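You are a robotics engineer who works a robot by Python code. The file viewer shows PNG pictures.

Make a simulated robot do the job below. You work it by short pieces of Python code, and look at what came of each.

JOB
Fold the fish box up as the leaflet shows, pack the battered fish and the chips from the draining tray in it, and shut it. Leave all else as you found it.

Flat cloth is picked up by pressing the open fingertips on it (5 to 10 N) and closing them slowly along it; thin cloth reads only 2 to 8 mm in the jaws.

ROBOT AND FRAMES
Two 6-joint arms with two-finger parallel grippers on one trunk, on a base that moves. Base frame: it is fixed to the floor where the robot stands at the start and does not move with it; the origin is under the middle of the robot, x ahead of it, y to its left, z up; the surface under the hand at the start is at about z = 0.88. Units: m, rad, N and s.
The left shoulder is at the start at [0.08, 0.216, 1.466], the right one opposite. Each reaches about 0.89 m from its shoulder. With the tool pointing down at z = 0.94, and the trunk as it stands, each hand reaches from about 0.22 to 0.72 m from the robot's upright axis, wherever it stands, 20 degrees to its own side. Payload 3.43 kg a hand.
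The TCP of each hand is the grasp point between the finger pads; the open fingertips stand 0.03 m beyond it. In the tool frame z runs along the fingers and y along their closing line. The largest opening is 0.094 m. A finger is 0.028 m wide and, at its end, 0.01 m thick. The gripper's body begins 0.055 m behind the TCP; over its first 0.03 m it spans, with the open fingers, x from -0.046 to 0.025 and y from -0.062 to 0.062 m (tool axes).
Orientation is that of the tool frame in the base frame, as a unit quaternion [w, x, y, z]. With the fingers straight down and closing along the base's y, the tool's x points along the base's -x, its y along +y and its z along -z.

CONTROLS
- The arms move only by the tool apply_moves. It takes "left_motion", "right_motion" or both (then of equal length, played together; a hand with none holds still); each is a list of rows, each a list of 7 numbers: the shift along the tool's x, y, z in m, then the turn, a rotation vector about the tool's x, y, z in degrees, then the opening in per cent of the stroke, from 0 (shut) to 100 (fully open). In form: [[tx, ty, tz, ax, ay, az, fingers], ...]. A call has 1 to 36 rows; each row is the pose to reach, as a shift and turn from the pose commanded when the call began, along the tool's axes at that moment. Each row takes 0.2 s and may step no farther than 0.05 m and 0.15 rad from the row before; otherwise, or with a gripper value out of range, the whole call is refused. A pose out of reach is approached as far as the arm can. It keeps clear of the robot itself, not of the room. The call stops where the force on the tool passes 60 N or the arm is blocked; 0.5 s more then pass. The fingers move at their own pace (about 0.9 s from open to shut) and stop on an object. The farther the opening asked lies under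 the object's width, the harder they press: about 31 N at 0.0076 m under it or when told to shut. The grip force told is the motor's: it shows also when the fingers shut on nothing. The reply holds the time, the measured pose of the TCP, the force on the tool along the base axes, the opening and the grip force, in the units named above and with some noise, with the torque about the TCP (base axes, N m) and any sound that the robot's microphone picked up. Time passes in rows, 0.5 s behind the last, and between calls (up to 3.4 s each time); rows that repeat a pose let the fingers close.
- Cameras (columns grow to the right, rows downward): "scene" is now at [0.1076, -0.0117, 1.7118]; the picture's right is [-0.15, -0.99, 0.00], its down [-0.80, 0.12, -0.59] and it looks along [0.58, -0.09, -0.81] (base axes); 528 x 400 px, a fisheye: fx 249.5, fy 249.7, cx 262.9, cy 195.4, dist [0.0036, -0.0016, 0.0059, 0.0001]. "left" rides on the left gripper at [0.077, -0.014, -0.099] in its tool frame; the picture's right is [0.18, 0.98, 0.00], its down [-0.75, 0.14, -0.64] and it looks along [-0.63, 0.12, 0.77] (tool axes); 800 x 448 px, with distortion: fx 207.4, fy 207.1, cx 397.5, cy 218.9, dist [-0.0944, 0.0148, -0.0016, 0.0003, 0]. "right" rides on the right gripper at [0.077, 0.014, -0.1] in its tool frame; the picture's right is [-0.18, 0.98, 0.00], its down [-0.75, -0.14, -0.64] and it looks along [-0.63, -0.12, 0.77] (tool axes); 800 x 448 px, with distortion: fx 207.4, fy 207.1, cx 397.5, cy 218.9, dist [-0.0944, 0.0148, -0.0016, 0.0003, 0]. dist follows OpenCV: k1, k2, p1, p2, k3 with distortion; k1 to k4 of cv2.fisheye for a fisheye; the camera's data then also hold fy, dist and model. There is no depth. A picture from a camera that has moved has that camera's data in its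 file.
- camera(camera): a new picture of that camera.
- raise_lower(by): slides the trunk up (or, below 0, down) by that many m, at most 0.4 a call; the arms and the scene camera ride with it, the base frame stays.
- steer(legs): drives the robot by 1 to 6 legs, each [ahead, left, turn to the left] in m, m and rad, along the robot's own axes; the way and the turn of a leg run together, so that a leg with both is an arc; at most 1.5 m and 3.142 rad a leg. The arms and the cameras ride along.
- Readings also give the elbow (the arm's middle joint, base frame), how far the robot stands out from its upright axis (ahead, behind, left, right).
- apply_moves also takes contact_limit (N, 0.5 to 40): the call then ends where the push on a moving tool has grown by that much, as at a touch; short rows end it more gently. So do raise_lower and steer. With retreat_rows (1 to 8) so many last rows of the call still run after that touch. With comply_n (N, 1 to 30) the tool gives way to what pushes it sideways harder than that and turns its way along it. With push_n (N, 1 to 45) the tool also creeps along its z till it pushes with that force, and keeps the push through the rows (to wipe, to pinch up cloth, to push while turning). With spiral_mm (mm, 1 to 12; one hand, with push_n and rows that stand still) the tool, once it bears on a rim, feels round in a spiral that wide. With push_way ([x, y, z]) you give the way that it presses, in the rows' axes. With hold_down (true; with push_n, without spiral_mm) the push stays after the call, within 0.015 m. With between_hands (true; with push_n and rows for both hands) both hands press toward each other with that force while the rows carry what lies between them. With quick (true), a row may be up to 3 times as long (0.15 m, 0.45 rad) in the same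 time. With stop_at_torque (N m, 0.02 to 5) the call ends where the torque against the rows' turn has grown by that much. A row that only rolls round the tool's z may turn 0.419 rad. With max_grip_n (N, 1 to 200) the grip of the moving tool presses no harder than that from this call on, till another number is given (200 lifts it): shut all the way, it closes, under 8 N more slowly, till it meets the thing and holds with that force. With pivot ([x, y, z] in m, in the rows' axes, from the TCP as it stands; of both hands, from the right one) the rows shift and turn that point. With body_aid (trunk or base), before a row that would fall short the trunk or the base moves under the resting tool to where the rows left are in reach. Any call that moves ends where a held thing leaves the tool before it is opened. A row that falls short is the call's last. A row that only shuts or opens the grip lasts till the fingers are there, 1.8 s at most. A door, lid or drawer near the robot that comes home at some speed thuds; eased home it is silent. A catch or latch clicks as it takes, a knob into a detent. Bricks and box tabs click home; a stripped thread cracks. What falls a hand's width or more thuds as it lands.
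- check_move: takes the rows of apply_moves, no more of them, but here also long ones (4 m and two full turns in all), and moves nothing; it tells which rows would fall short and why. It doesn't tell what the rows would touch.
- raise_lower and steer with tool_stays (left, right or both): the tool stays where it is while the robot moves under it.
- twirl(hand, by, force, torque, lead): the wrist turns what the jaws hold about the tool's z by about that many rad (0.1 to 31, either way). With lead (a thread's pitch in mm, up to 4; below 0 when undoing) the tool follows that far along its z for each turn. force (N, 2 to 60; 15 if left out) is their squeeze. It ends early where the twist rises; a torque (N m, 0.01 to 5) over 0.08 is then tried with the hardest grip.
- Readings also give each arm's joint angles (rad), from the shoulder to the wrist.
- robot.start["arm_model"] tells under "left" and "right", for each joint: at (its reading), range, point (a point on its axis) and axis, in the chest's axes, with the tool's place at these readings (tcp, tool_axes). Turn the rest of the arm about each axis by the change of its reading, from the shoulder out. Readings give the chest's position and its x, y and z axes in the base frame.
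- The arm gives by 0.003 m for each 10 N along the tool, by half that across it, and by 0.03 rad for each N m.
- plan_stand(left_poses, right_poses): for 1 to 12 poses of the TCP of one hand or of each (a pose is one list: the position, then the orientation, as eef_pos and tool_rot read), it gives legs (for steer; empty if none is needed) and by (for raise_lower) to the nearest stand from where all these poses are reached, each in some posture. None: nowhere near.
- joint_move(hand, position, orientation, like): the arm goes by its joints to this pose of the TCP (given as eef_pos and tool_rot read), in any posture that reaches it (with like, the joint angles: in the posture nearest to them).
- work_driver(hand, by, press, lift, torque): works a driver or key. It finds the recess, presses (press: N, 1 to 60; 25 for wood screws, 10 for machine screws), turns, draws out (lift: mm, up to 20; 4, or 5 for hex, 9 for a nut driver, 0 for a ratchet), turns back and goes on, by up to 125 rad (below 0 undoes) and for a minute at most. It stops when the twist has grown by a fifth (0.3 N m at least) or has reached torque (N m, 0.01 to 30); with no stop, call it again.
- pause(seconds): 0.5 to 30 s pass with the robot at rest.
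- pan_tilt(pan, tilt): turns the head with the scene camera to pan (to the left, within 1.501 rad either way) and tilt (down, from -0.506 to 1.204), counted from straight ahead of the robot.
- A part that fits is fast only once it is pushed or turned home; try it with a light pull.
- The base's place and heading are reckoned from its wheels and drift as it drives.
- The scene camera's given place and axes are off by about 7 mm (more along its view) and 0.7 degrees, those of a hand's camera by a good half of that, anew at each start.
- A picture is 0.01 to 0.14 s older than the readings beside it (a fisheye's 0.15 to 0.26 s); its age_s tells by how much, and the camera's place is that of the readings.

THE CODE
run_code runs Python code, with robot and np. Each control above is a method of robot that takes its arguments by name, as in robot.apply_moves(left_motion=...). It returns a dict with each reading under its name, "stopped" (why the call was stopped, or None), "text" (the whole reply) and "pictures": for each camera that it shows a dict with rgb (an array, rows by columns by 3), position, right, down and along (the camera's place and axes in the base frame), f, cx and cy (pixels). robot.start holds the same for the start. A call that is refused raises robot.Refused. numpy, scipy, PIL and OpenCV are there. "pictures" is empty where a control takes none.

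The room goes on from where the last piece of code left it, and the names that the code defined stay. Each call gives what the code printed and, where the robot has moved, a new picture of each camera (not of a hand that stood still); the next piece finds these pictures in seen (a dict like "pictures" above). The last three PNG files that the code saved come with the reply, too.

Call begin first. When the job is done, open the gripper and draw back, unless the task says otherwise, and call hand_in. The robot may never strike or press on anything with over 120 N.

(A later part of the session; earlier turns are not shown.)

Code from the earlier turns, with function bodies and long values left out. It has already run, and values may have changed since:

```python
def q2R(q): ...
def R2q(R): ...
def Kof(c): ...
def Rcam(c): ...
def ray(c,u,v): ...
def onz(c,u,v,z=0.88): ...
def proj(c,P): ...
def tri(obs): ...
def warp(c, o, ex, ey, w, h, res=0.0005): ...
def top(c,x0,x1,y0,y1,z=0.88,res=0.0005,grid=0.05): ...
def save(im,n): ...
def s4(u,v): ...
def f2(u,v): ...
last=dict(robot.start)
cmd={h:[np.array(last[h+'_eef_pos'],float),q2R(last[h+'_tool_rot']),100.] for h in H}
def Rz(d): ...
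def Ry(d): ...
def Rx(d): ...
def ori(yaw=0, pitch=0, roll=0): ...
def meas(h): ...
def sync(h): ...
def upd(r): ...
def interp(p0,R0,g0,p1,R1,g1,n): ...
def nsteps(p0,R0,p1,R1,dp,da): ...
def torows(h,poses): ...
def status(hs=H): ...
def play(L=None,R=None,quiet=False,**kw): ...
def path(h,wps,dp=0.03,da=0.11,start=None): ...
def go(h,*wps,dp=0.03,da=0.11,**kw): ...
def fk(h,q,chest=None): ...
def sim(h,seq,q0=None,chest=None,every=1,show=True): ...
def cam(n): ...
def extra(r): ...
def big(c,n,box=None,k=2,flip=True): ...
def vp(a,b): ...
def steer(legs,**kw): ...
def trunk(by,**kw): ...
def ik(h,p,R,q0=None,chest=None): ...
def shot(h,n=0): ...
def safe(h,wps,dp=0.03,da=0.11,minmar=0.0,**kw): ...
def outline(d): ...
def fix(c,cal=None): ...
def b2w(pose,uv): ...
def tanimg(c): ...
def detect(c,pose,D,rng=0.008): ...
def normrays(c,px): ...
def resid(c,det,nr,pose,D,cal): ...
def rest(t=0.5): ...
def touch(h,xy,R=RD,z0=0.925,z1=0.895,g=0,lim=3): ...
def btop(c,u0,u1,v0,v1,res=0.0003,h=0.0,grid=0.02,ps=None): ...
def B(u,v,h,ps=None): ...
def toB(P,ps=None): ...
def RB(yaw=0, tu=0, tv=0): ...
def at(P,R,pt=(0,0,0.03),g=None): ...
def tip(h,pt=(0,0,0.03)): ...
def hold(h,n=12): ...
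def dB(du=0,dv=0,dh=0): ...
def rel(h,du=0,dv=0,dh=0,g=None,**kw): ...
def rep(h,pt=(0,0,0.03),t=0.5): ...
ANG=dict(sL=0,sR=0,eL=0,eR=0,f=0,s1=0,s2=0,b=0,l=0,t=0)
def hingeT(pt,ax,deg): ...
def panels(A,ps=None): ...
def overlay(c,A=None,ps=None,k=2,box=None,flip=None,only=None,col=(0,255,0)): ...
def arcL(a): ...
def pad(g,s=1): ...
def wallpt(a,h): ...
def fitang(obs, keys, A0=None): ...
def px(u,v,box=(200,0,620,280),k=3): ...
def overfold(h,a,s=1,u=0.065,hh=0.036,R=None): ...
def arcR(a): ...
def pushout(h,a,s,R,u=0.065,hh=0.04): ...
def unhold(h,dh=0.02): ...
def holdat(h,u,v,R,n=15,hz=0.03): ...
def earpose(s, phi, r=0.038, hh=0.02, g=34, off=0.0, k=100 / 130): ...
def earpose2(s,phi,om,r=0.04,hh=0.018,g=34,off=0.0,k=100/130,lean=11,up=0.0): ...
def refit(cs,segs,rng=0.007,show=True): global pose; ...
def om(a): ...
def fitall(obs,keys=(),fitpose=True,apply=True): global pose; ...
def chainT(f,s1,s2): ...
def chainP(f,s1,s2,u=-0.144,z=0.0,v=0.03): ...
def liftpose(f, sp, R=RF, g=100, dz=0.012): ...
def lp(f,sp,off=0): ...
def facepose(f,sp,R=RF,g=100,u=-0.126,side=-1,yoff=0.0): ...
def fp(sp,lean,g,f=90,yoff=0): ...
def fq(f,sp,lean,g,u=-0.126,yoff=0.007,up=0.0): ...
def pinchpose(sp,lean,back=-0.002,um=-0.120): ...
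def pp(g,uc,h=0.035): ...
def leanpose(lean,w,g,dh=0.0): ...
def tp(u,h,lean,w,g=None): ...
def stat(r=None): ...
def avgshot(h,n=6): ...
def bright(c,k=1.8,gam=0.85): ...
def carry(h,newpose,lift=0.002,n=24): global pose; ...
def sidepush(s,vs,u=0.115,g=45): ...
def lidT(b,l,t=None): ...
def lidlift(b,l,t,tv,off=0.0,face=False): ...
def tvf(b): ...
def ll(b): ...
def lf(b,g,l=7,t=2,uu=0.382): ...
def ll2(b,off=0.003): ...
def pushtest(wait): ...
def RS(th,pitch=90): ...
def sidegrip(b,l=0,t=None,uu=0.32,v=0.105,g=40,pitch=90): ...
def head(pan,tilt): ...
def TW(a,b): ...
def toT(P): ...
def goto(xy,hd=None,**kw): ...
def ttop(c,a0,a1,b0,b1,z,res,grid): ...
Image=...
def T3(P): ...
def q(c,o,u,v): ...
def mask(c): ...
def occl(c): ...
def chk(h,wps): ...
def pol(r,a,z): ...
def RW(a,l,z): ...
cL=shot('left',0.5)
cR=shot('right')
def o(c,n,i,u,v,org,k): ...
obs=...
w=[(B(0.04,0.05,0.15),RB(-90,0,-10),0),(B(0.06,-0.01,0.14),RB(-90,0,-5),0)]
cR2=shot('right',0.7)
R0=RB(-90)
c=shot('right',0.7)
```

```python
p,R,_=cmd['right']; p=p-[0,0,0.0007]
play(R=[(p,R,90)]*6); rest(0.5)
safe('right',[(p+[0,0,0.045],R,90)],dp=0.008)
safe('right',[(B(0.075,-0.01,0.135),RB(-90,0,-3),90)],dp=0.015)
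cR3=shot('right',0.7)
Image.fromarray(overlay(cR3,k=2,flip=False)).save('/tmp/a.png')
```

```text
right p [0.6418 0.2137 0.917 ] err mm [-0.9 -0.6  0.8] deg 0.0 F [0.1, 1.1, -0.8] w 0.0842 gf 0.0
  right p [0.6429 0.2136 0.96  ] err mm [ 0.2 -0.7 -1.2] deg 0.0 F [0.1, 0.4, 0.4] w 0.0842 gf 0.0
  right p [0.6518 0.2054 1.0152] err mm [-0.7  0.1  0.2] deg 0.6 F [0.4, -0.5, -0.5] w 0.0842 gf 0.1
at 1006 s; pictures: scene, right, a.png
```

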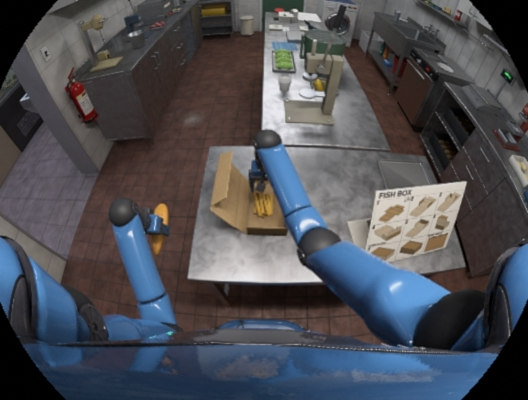

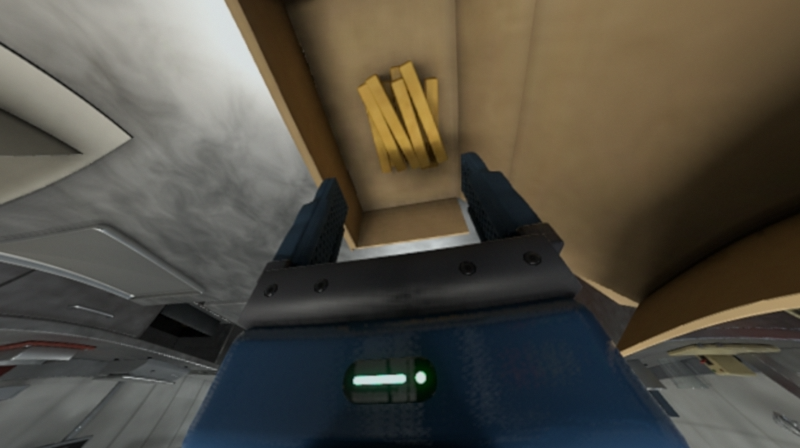

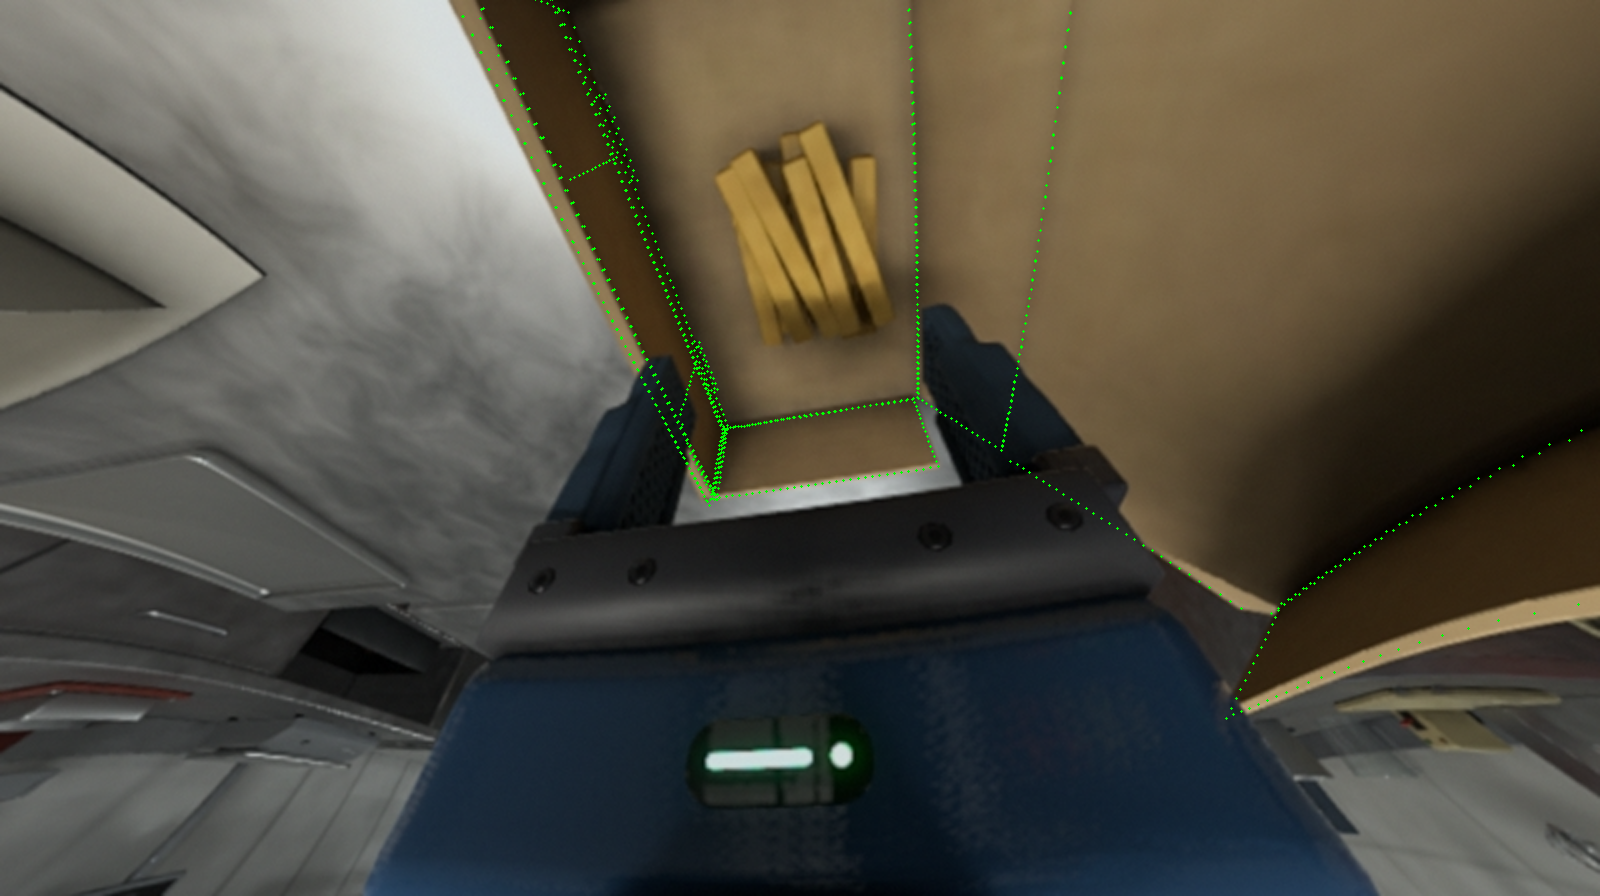

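```python
safe('right',[(B(0.03,0.05,0.15),RB(-90,0,-10),90),(B(-0.115,0.17,0.15),RB(-90,0,-15),90)],dp=0.025)
print(toB(cmd['left'][0]))
wl=[(B(0.41,0.25,0.14),RB(-90,0,-8),0),(B(0.085,0.25,0.14),RB(-90,0,-8),0),(B(0.08,0.10,0.135),RB(-90,0,-5),0),(B(0.085,0.008,0.125),RB(-90,0,0),0)]
q_=sim('left',path('left',wl)); chk('left',wl); print(np.round([toB(x) for x in fk('left',q_)[2]],3))
```

```text
right p [ 0.5171 -0.0199  1.0315] err mm [-1.3 -0.4  1.5] deg 0.6 F [-0.6, 0.3, -0.6] w 0.0842 gf 0.0
[0.4183 0.1863 0.1494]
left rows 24 worst margin,row,joint (0.047, 13, 5) err 0.0000 jump 0.15 q end [-0.4   0.61  0.    1.13  0.   -1.74  0.39]
every row is in reach
[[0.296 0.525 0.689]
 [0.296 0.525 0.587]
 [0.273 0.467 0.499]
 [0.206 0.303 0.312]
 [0.166 0.205 0.293]
 [0.085 0.008 0.33 ]
 [0.085 0.008 0.26 ]]
at 1008 s; pictures: scene, right
```

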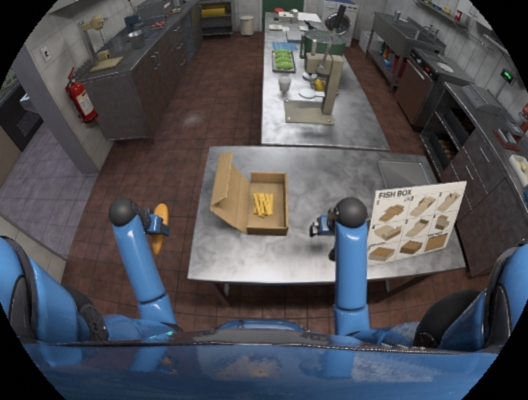

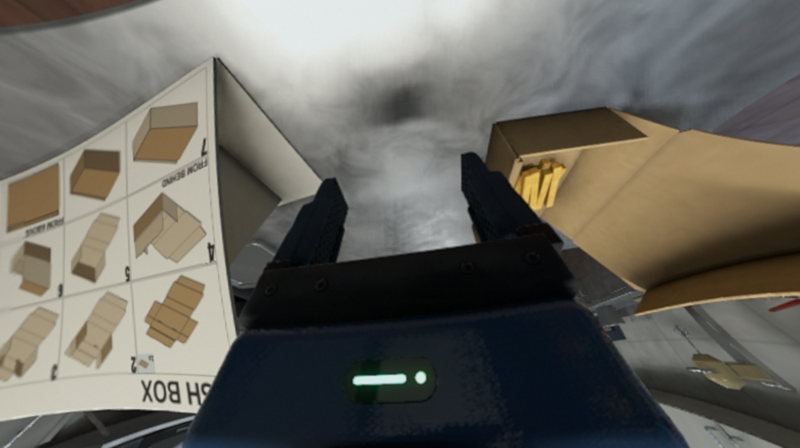

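```python
safe('left',wl,dp=0.015,da=0.06)
c=shot('left',0.7); print(toB(meas('left')[0]),last['left_mean force'],last['left_width'])
Image.fromarray(overlay(c,k=2,flip=False)).save('/tmp/a.png')
c2=shot('right'); big(c2,'/tmp/b.png',(440,80,760,340),3,True)
```

```text
left p [0.6348 0.2114 1.0042] err mm [ 2.   0.3 -0.8] deg 0.2 F [0.6, 0.2, -0.2] w 0.0508 gf 8.7
[0.0849 0.0058 0.1244] [-0.1, 0.04, -1.61] 0.0508
at 1019 s; pictures: scene, left, a.png, b.png
```

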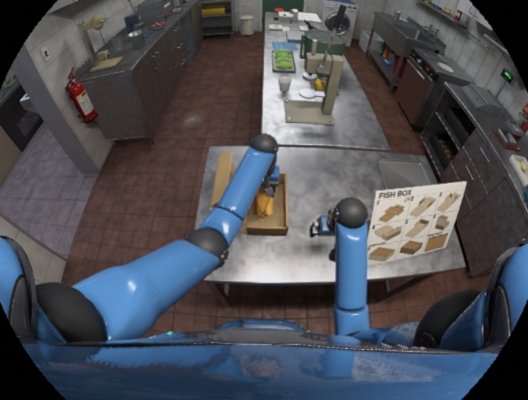

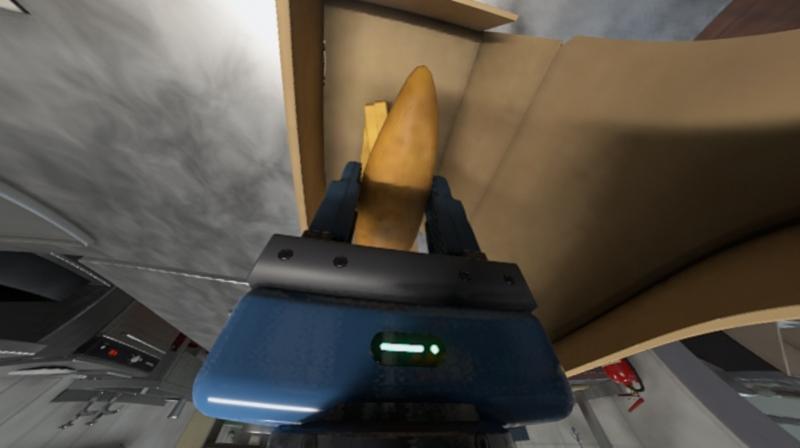

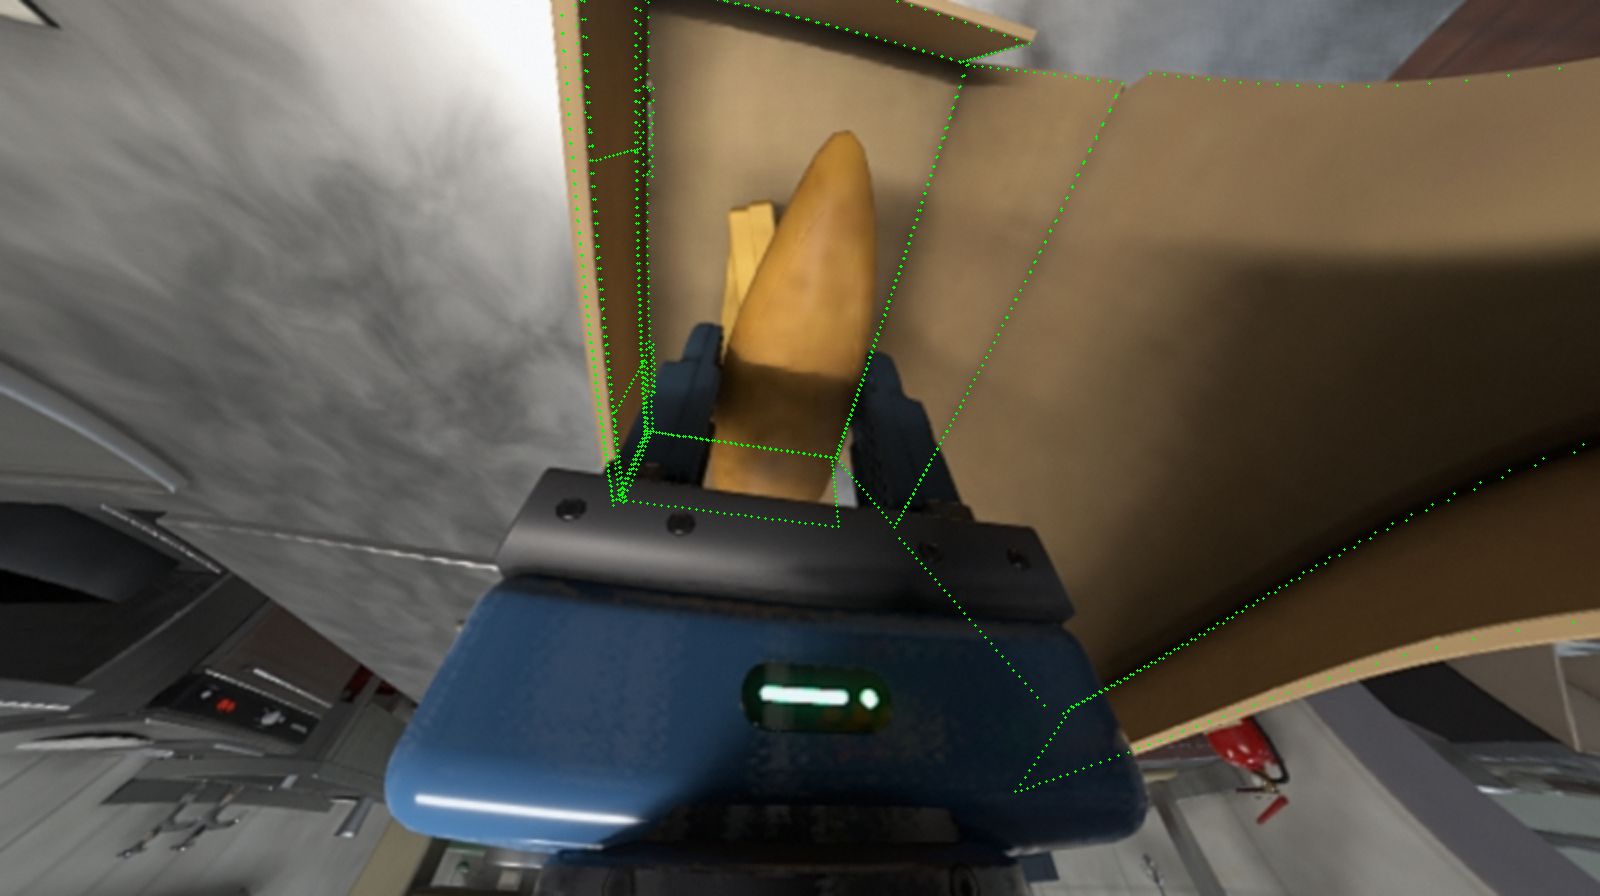

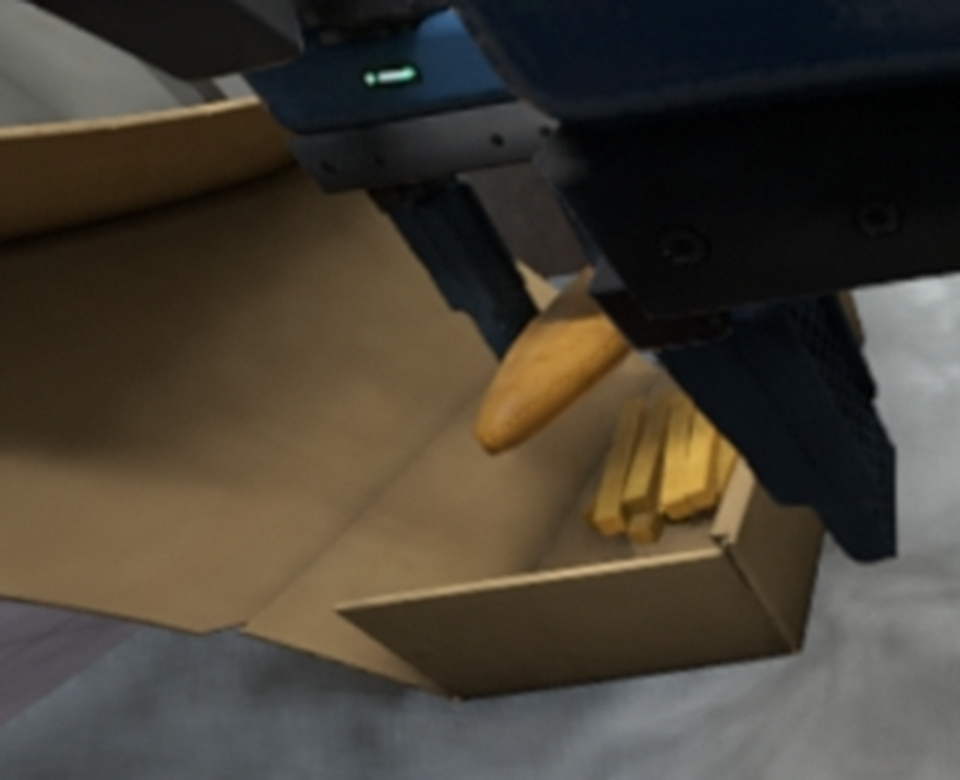

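```python
safe('left',[(B(0.085,0.010,0.08),R0,0)],dp=0.008)
r=safe('left',[(B(0.085,0.010,0.058),R0,0)],dp=0.001,contact_limit=2.5)
c=shot('left',0.7); print(toB(meas('left')[0]),last['left_mean force'],last['left_width'])
c2=shot('right'); big(c2,'/tmp/b.png',(440,80,760,340),3,True)
```

```text
left p [0.6331 0.211  0.9605] err mm [2.3 0.3 0.5] deg 0.2 F [-0.1, -0.6, -1.1] w 0.0508 gf 8.3
  > stopped in row 18 (left hand): the force on the tool changed by as much as was asked; the commanded pose now lies on the row's line, as far along as the tool got
STOPPED stopped in row 18 (left hand): the force on the tool changed by as much as was asked; the commanded pose now lies on the row's line, as far along as the tool got
  left p [0.6324 0.2116 0.9422] err mm [0. 0. 0.] deg 0.0 F [0.0, 0.3, -0.9] w 0.0508 gf 8.5
[0.0854 0.0083 0.0624] [0.23, 0.06, -1.35] 0.0508
at 1026 s; pictures: scene, left, b.png
```

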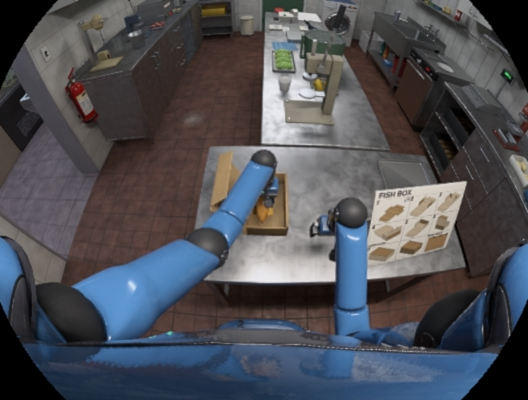

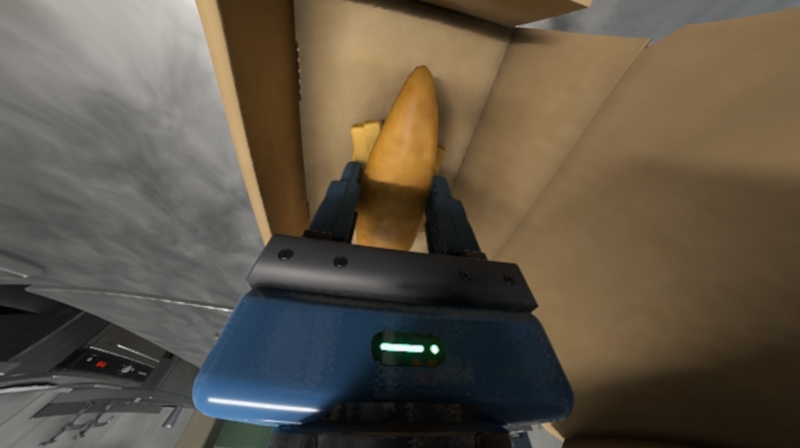

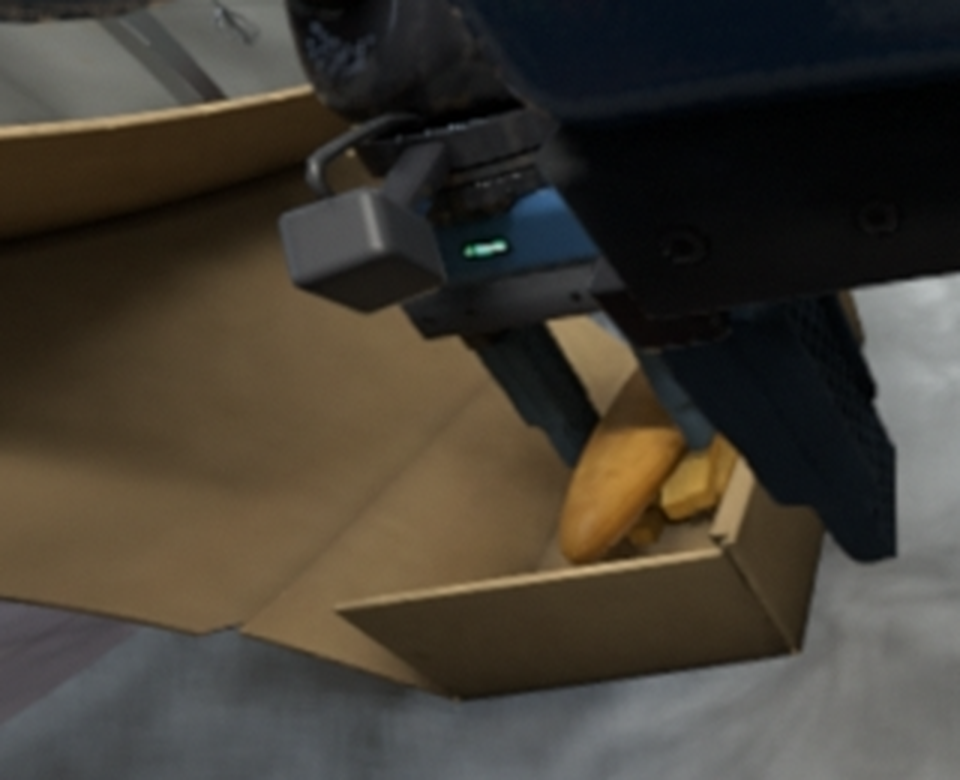

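```python
p,R,_=cmd['left']
play(L=[(p,R,72)]*6); rest(0.5)
safe('left',[(p+[0,0,0.035],R,72)],dp=0.006)
safe('left',[(B(0.075,0.0,0.135),RB(-90,0,-3),80)],dp=0.012)
cL4=shot('left',1.0)
Image.fromarray(btop(cL4,-0.01,0.16,-0.13,0.13,res=0.0003,h=0.038)).save('/tmp/a.png')
c2=shot('right'); big(c2,'/tmp/b.png',(440,80,760,340),3,True)
```

```text
left p [0.6325 0.2116 0.9426] err mm [0.1 0.  0.4] deg 0.0 F [-0.7, 0.1, -0.3] w 0.0677 gf 0.0
  left p [0.6343 0.2114 0.9783] err mm [ 1.9 -0.2  1.1] deg 0.1 F [-1.1, -0.7, -0.7] w 0.0677 gf 0.2
  left p [0.6428 0.2038 1.0163] err mm [0.  0.7 1.3] deg 0.2 F [-0.2, -0.5, -0.2] w 0.0754 gf 0.1
at 1032 s; pictures: scene, left, a.png, b.png
```

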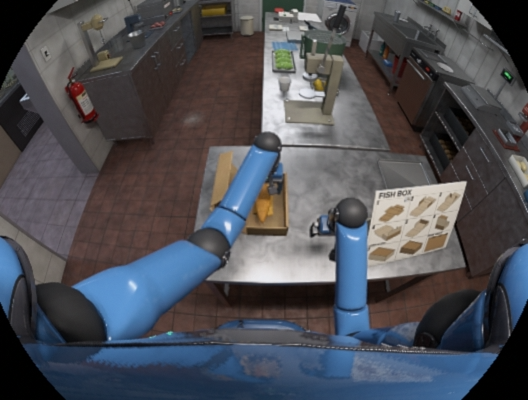

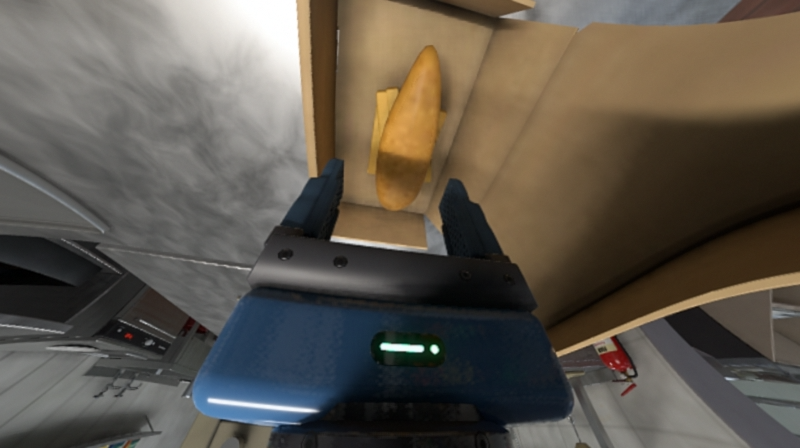

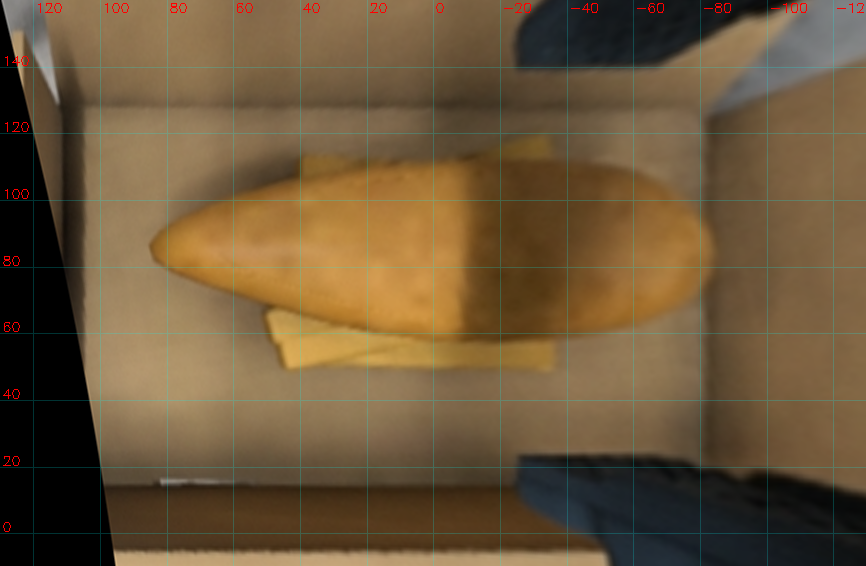

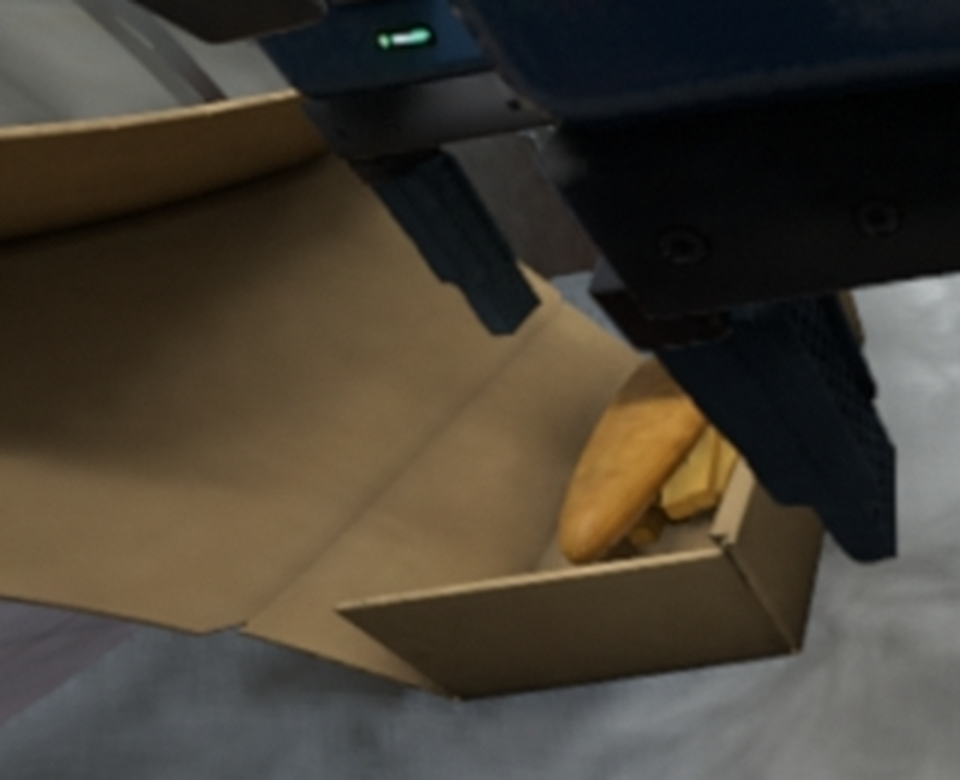

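```python
fc=fix(cL4); p,R=meas('left')
for (u,v) in [(193,400),(573,400),(250,290),(530,312)]:
    d=R.T@ray(fc,u,v); o_=R.T@(fc['position']-p)
    print([np.round(o_+d*(x-o_[0])/d[0],3) for x in (0.025,0.035)])
def SG(b,l,v=0.128,g=40,pitch=90,uu=0.31): return sidegrip(b,l,None,uu,v,g,pitch)
b0,l0=ANG['b'],ANG['l']
appr=[(B(0.08,0.10,0.14),RB(-90,0,-8),40),(B(0.10,0.20,0.16),RB(-90,0,-35),40),(B(0.22,0.20,0.17),RB(-90,0,-55),40),SG(b0,l0,v=0.19,pitch=72),SG(b0,l0,v=0.17,pitch=80)]
q_=sim('left',path('left',appr)); chk('left',appr)
for pit in (90,80,70):
    print('pitch',pit); q=q_
    for b,l in [(60,0),(90,0),(115,0),(100,30),(80,60),(72,80),(72,98),(85,85)]:
        P,Rr,g=SG(b,l,pitch=pit); q,e,m=ik('left',P,Rr,q); pts=fk('left',q)[2]
        print(b,l,np.round(toB(P),3),np.round(q,2),round(e,4),round(m.min(),2),'elbow',np.round(toB(pts[3]),2),'wrist',np.round(toB(pts[5]),2))
```

```text
[array([ 0.025, -0.043, -0.103]), array([ 0.035, -0.037, -0.103])]
[array([ 0.025,  0.04 , -0.101]), array([ 0.035,  0.03 , -0.102])]
[array([ 0.025, -0.043, -0.079]), array([ 0.035, -0.038, -0.084])]
[array([ 0.025,  0.039, -0.078]), array([ 0.035,  0.029, -0.083])]
left rows 22 worst margin,row,joint (0.158, 3, 5) err 0.0000 jump 0.59 q end [-0.33 -0.53  0.    1.96 -1.49 -0.22  2.08]
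left hand would fall short: row 5 (row 5: the arm can't take that pose from this posture; short by 0.016 m and 0.105 rad; another posture of the arm reaches the last pose; with body_aid the robot looks for a place from which the rows are in reach)
pitch 90
60 0 [0.226 0.128 0.147] [-0.36 -0.39  0.    1.79 -2.01 -0.39  2.56] 0.0 0.44 elbow [0.33 0.62 0.24] wrist [0.23 0.33 0.15]
90 0 [0.142 0.128 0.17 ] [-0.69 -0.29  0.    1.79 -1.66 -0.68  1.68] 0.0 0.77 elbow [0.34 0.58 0.23] wrist [0.14 0.33 0.17]
115 0 [0.07  0.128 0.155] [-0.88 -0.15  0.    1.62 -1.66 -0.87  1.27] 0.0 0.95 elbow [0.31 0.53 0.22] wrist [0.07 0.33 0.16]
100 30 [0.066 0.128 0.147] [-0.89 -0.13  0.    1.58 -1.67 -0.89  1.04] 0.0 0.97 elbow [0.31 0.53 0.22] wrist [0.07 0.33 0.15]
80 60 [0.078 0.128 0.135] [-0.87 -0.15  0.    1.55 -1.71 -0.87  0.92] 0.0 1.0 elbow [0.31 0.53 0.22] wrist [0.08 0.33 0.13]
72 80 [0.076 0.128 0.115] [-0.87 -0.13  0.    1.47 -1.76 -0.88  0.79] 0.0 1.0 elbow [0.3  0.53 0.22] wrist [0.08 0.33 0.12]
72 98 [0.065 0.128 0.086] [-0.89 -0.07  0.    1.31 -1.83 -0.92  0.59] 0.0 0.97 elbow [0.29 0.52 0.22] wrist [0.07 0.33 0.09]
85 85 [0.05  0.128 0.089] [-0.93 -0.04  0.    1.29 -1.81 -0.95  0.57] 0.0 0.94 elbow [0.28 0.51 0.22] wrist [0.05 0.33 0.09]
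pitch 80
60 0 [0.226 0.128 0.147] [-0.28 -0.42  0.    1.9  -1.19 -0.19  1.74] 0.0 0.66 elbow [0.33 0.63 0.24] wrist [0.24 0.33 0.18]
90 0 [0.142 0.128 0.17 ] [-0.69 -0.3   0.    1.91 -1.25 -0.7   1.3 ] 0.0 0.66 elbow [0.34 0.58 0.23] wrist [0.14 0.33 0.21]
115 0 [0.07  0.128 0.155] [-0.91 -0.13  0.    1.7  -1.38 -0.98  1.02] 0.0 0.87 elbow [0.3  0.53 0.22] wrist [0.06 0.33 0.19]
100 30 [0.066 0.128 0.147] [-0.93 -0.09  0.    1.63 -1.44 -1.03  0.83] 0.0 0.94 elbow [0.29 0.52 0.22] wrist [0.04 0.33 0.17]
80 60 [0.078 0.128 0.135] [-0.92 -0.1   0.    1.58 -1.49 -1.03  0.73] 0.0 0.95 elbow [0.3  0.52 0.22] wrist [0.05 0.33 0.16]
72 80 [0.076 0.128 0.115] [-0.93 -0.07  0.    1.47 -1.57 -1.06  0.64] 0.0 0.94 elbow [0.29 0.52 0.22] wrist [0.04 0.33 0.13]
72 98 [0.065 0.128 0.086] [-0.95  0.    0.    1.25 -1.69 -1.13  0.51] 0.0 0.88 elbow [0.27 0.5  0.23] wrist [0.03 0.33 0.09]
85 85 [0.05  0.128 0.089] [-0.98  0.04  0.    1.23 -1.68 -1.15  0.5 ] 0.0 0.85 elbow [0.25 0.49 0.23] wrist [0.01 0.33 0.1 ]
pitch 70
60 0 [0.226 0.128 0.147] [-0.18 -0.41  0.    2.    0.03 -0.31  0.52] 0.0 0.57 elbow [0.32 0.63 0.24] wrist [0.26 0.32 0.21]
90 0 [0.142 0.128 0.17 ] [-0.66 -0.28  0.    2.   -0.9  -0.81  0.97] 0.0 0.56 elbow [0.34 0.57 0.23] wrist [0.14 0.32 0.24]
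115 0 [0.07  0.128 0.155] [-0.91 -0.08  0.    1.76 -1.16 -1.12  0.83] 0.0 0.81 elbow [0.29 0.52 0.22] wrist [0.04 0.32 0.22]
100 30 [0.066 0.128 0.147] [-0.95 -0.04  0.    1.65 -1.27 -1.19  0.69] 0.0 0.81 elbow [0.28 0.51 0.22] wrist [0.02 0.32 0.2 ]
80 60 [0.078 0.128 0.135] [-0.94 -0.04  0.    1.59 -1.34 -1.21  0.61] 0.0 0.8 elbow [0.28 0.51 0.22] wrist [0.02 0.32 0.18]
72 80 [0.076 0.128 0.115] [-0.96  0.    0.    1.44 -1.44 -1.24  0.54] 0.0 0.76 elbow [0.27 0.5  0.23] wrist [0.01 0.32 0.15]
72 98 [0.065 0.128 0.086] [-0.99  0.09  0.    1.17 -1.59 -1.31  0.47] 0.0 0.69 elbow [0.24 0.48 0.23] wrist [-0.    0.32  0.1 ]
85 85 [0.05  0.128 0.089] [-1.01  0.13  0.    1.13 -1.58 -1.34  0.47] 0.0 0.67 elbow [0.23 0.48 0.23] wrist [-0.02  0.32  0.1 ]
at 1032 s; pictures: scene
```

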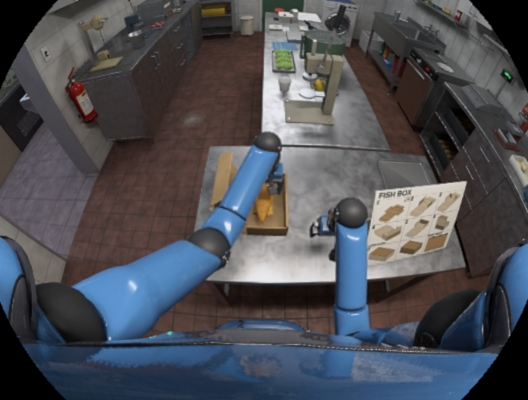

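```python
def SG(b,l,back=0.0,g=0,pitch=70,uu=0.315,v=0.131):
    P,Rr,_=sidegrip(b,l,None,uu,v,g,pitch); return (P-back*Rr[:,2],Rr,g)
wr=[(B(-0.14,0.10,0.15),RB(-90,0,-15),90)]
print(toT(wr[0][0]))
appr=[(B(0.08,0.10,0.14),RB(-90,0,-8),40),(B(0.10,0.21,0.16),RB(-90,0,-35),40),(B(0.22,0.21,0.18),RB(-90,0,-55),40),SG(b0,l0,0.055,40)]
q_=sim('left',path('left',appr,da=0.07)); chk('left',appr)
safe('left',appr,dp=0.02,da=0.07)
c=shot('left',0.7); print(toB(meas('left')[0]),last['left_joint angles'])
Image.fromarray(overlay(c,k=2,flip=True)).save('/tmp/a.png')
```

```text
[0.1847 0.6464]
left rows 25 worst margin,row,joint (0.158, 3, 5) err 0.0000 jump 0.15 q end [-0.14 -0.58  0.    2.15  0.2  -0.3   0.37]
every row is in reach
  left p [0.4295 0.3255 1.0474] err mm [1.3 0.3 1.1] deg 0.2 F [0.2, 0.0, -1.1] w 0.0377 gf 0.1
[0.241  0.1814 0.1675] [-0.133, -0.579, 0.0, 2.154, 0.223, -0.311, 0.344]
at 1039 s; pictures: scene, left, a.png
```

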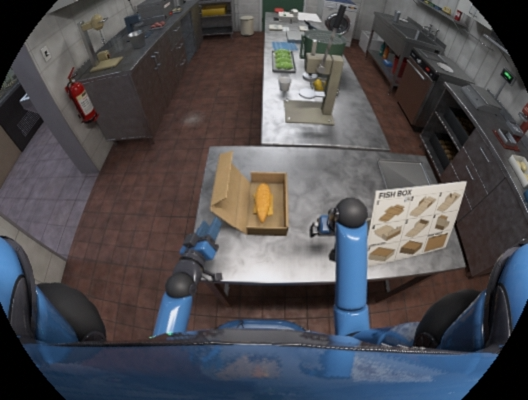

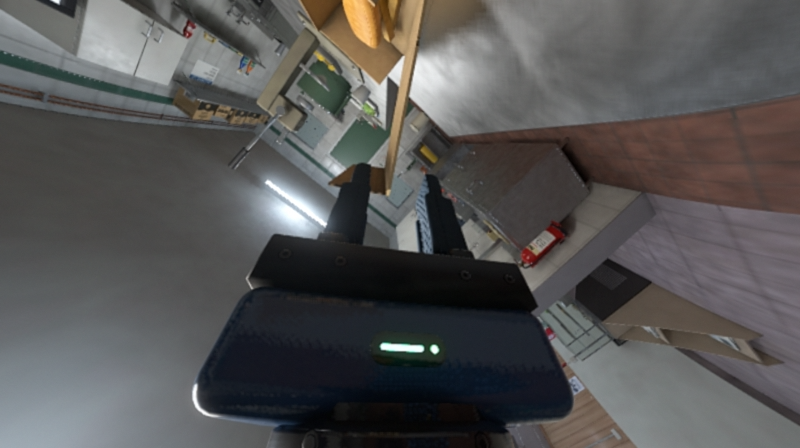

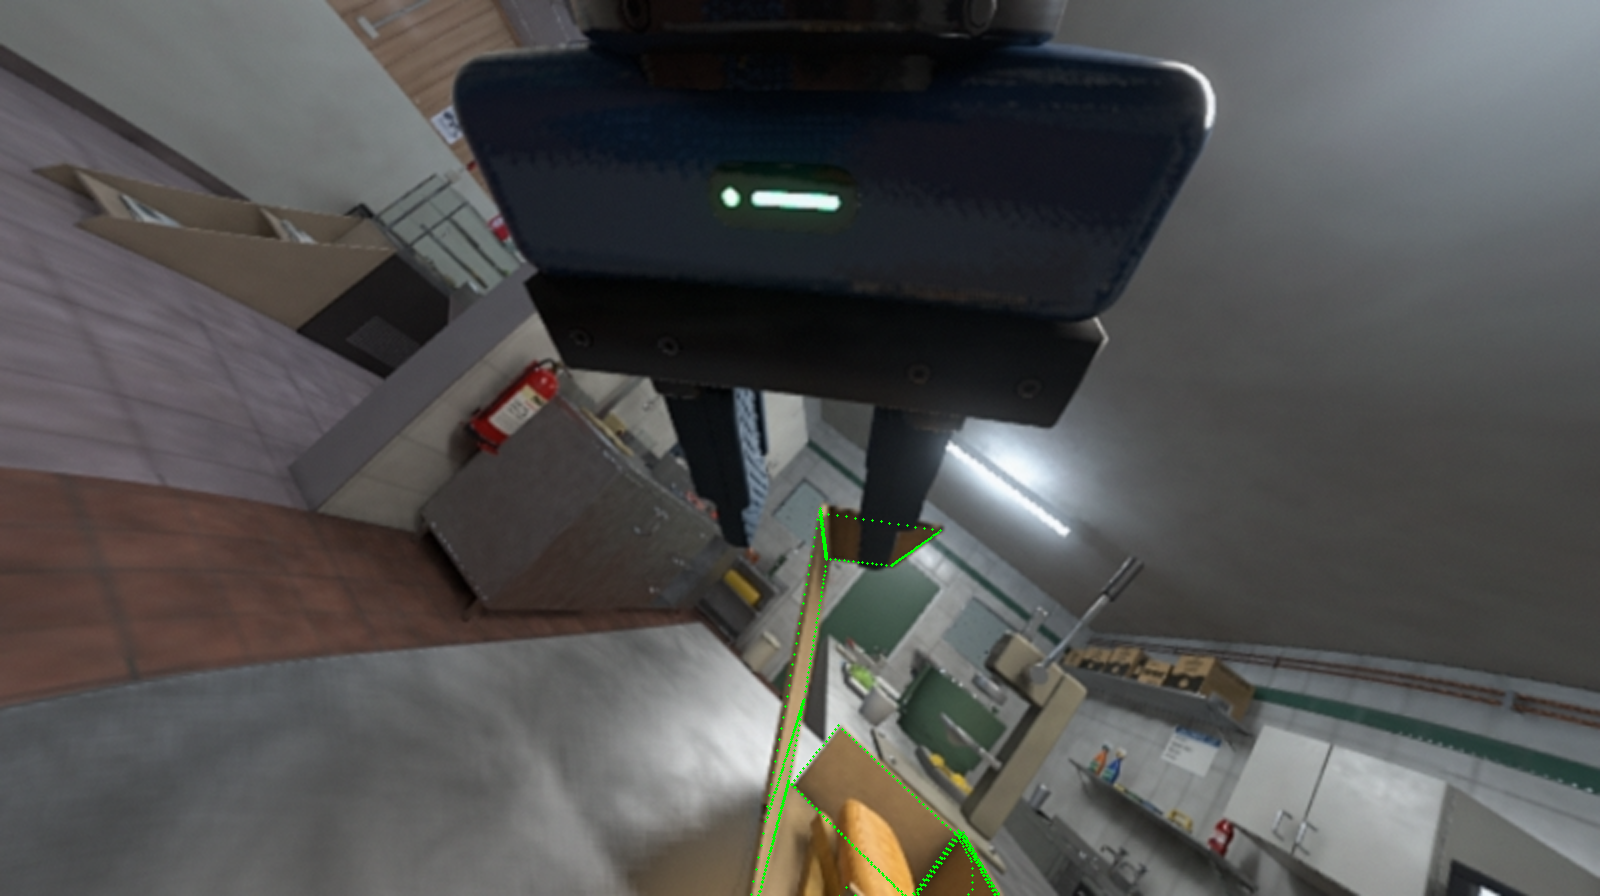

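```python
safe('right',[(B(-0.12,0.03,0.13),RB(-90,0,-5),90)],dp=0.025)
safe('left',[SG(b0,l0,0.0,40)],dp=0.008)
rest(0.5)
p,R=meas('left'); pb=toB(p); T=lidT(b0,l0); print('in lid frame',np.linalg.inv(T)@np.r_[pb,1])
play(L=[SG(b0,l0,0,0)]*3,max_grip_n=10)
c=shot('left',1.5); print(last['left_width'],last['left_finger_force'],last['left_mean force'],last['left_ft_torque'])
Image.fromarray(overlay(c,k=3,box=(200,0,620,280),flip=True)).save('/tmp/a.png')
c2=shot('right'); Image.fromarray(overlay(c2,k=2,flip=True)).save('/tmp/b.png')
```

```text
right p [0.655  0.0073 1.0109] err mm [-1.2  1.   0.9] deg 0.4 F [-0.3, 0.1, 0.5] w 0.0842 gf 0.0
  left p [0.4822 0.3273 1.0316] err mm [1.4 0.4 1.3] deg 0.2 F [0.0, -0.6, -0.2] w 0.0377 gf 0.0
in lid frame [0.3165 0.1297 0.001  1.    ]
  left p [0.482  0.3271 1.0318] err mm [1.2 0.2 1.5] deg 0.2 F [-1.2, 1.0, 1.1] w 0.0023 gf 10.1
0.0024 10.7 [-0.4, 0.51, 0.7] [0.08, 0.0, 0.01]
at 1047 s; pictures: scene, right, left, a.png, b.png
```

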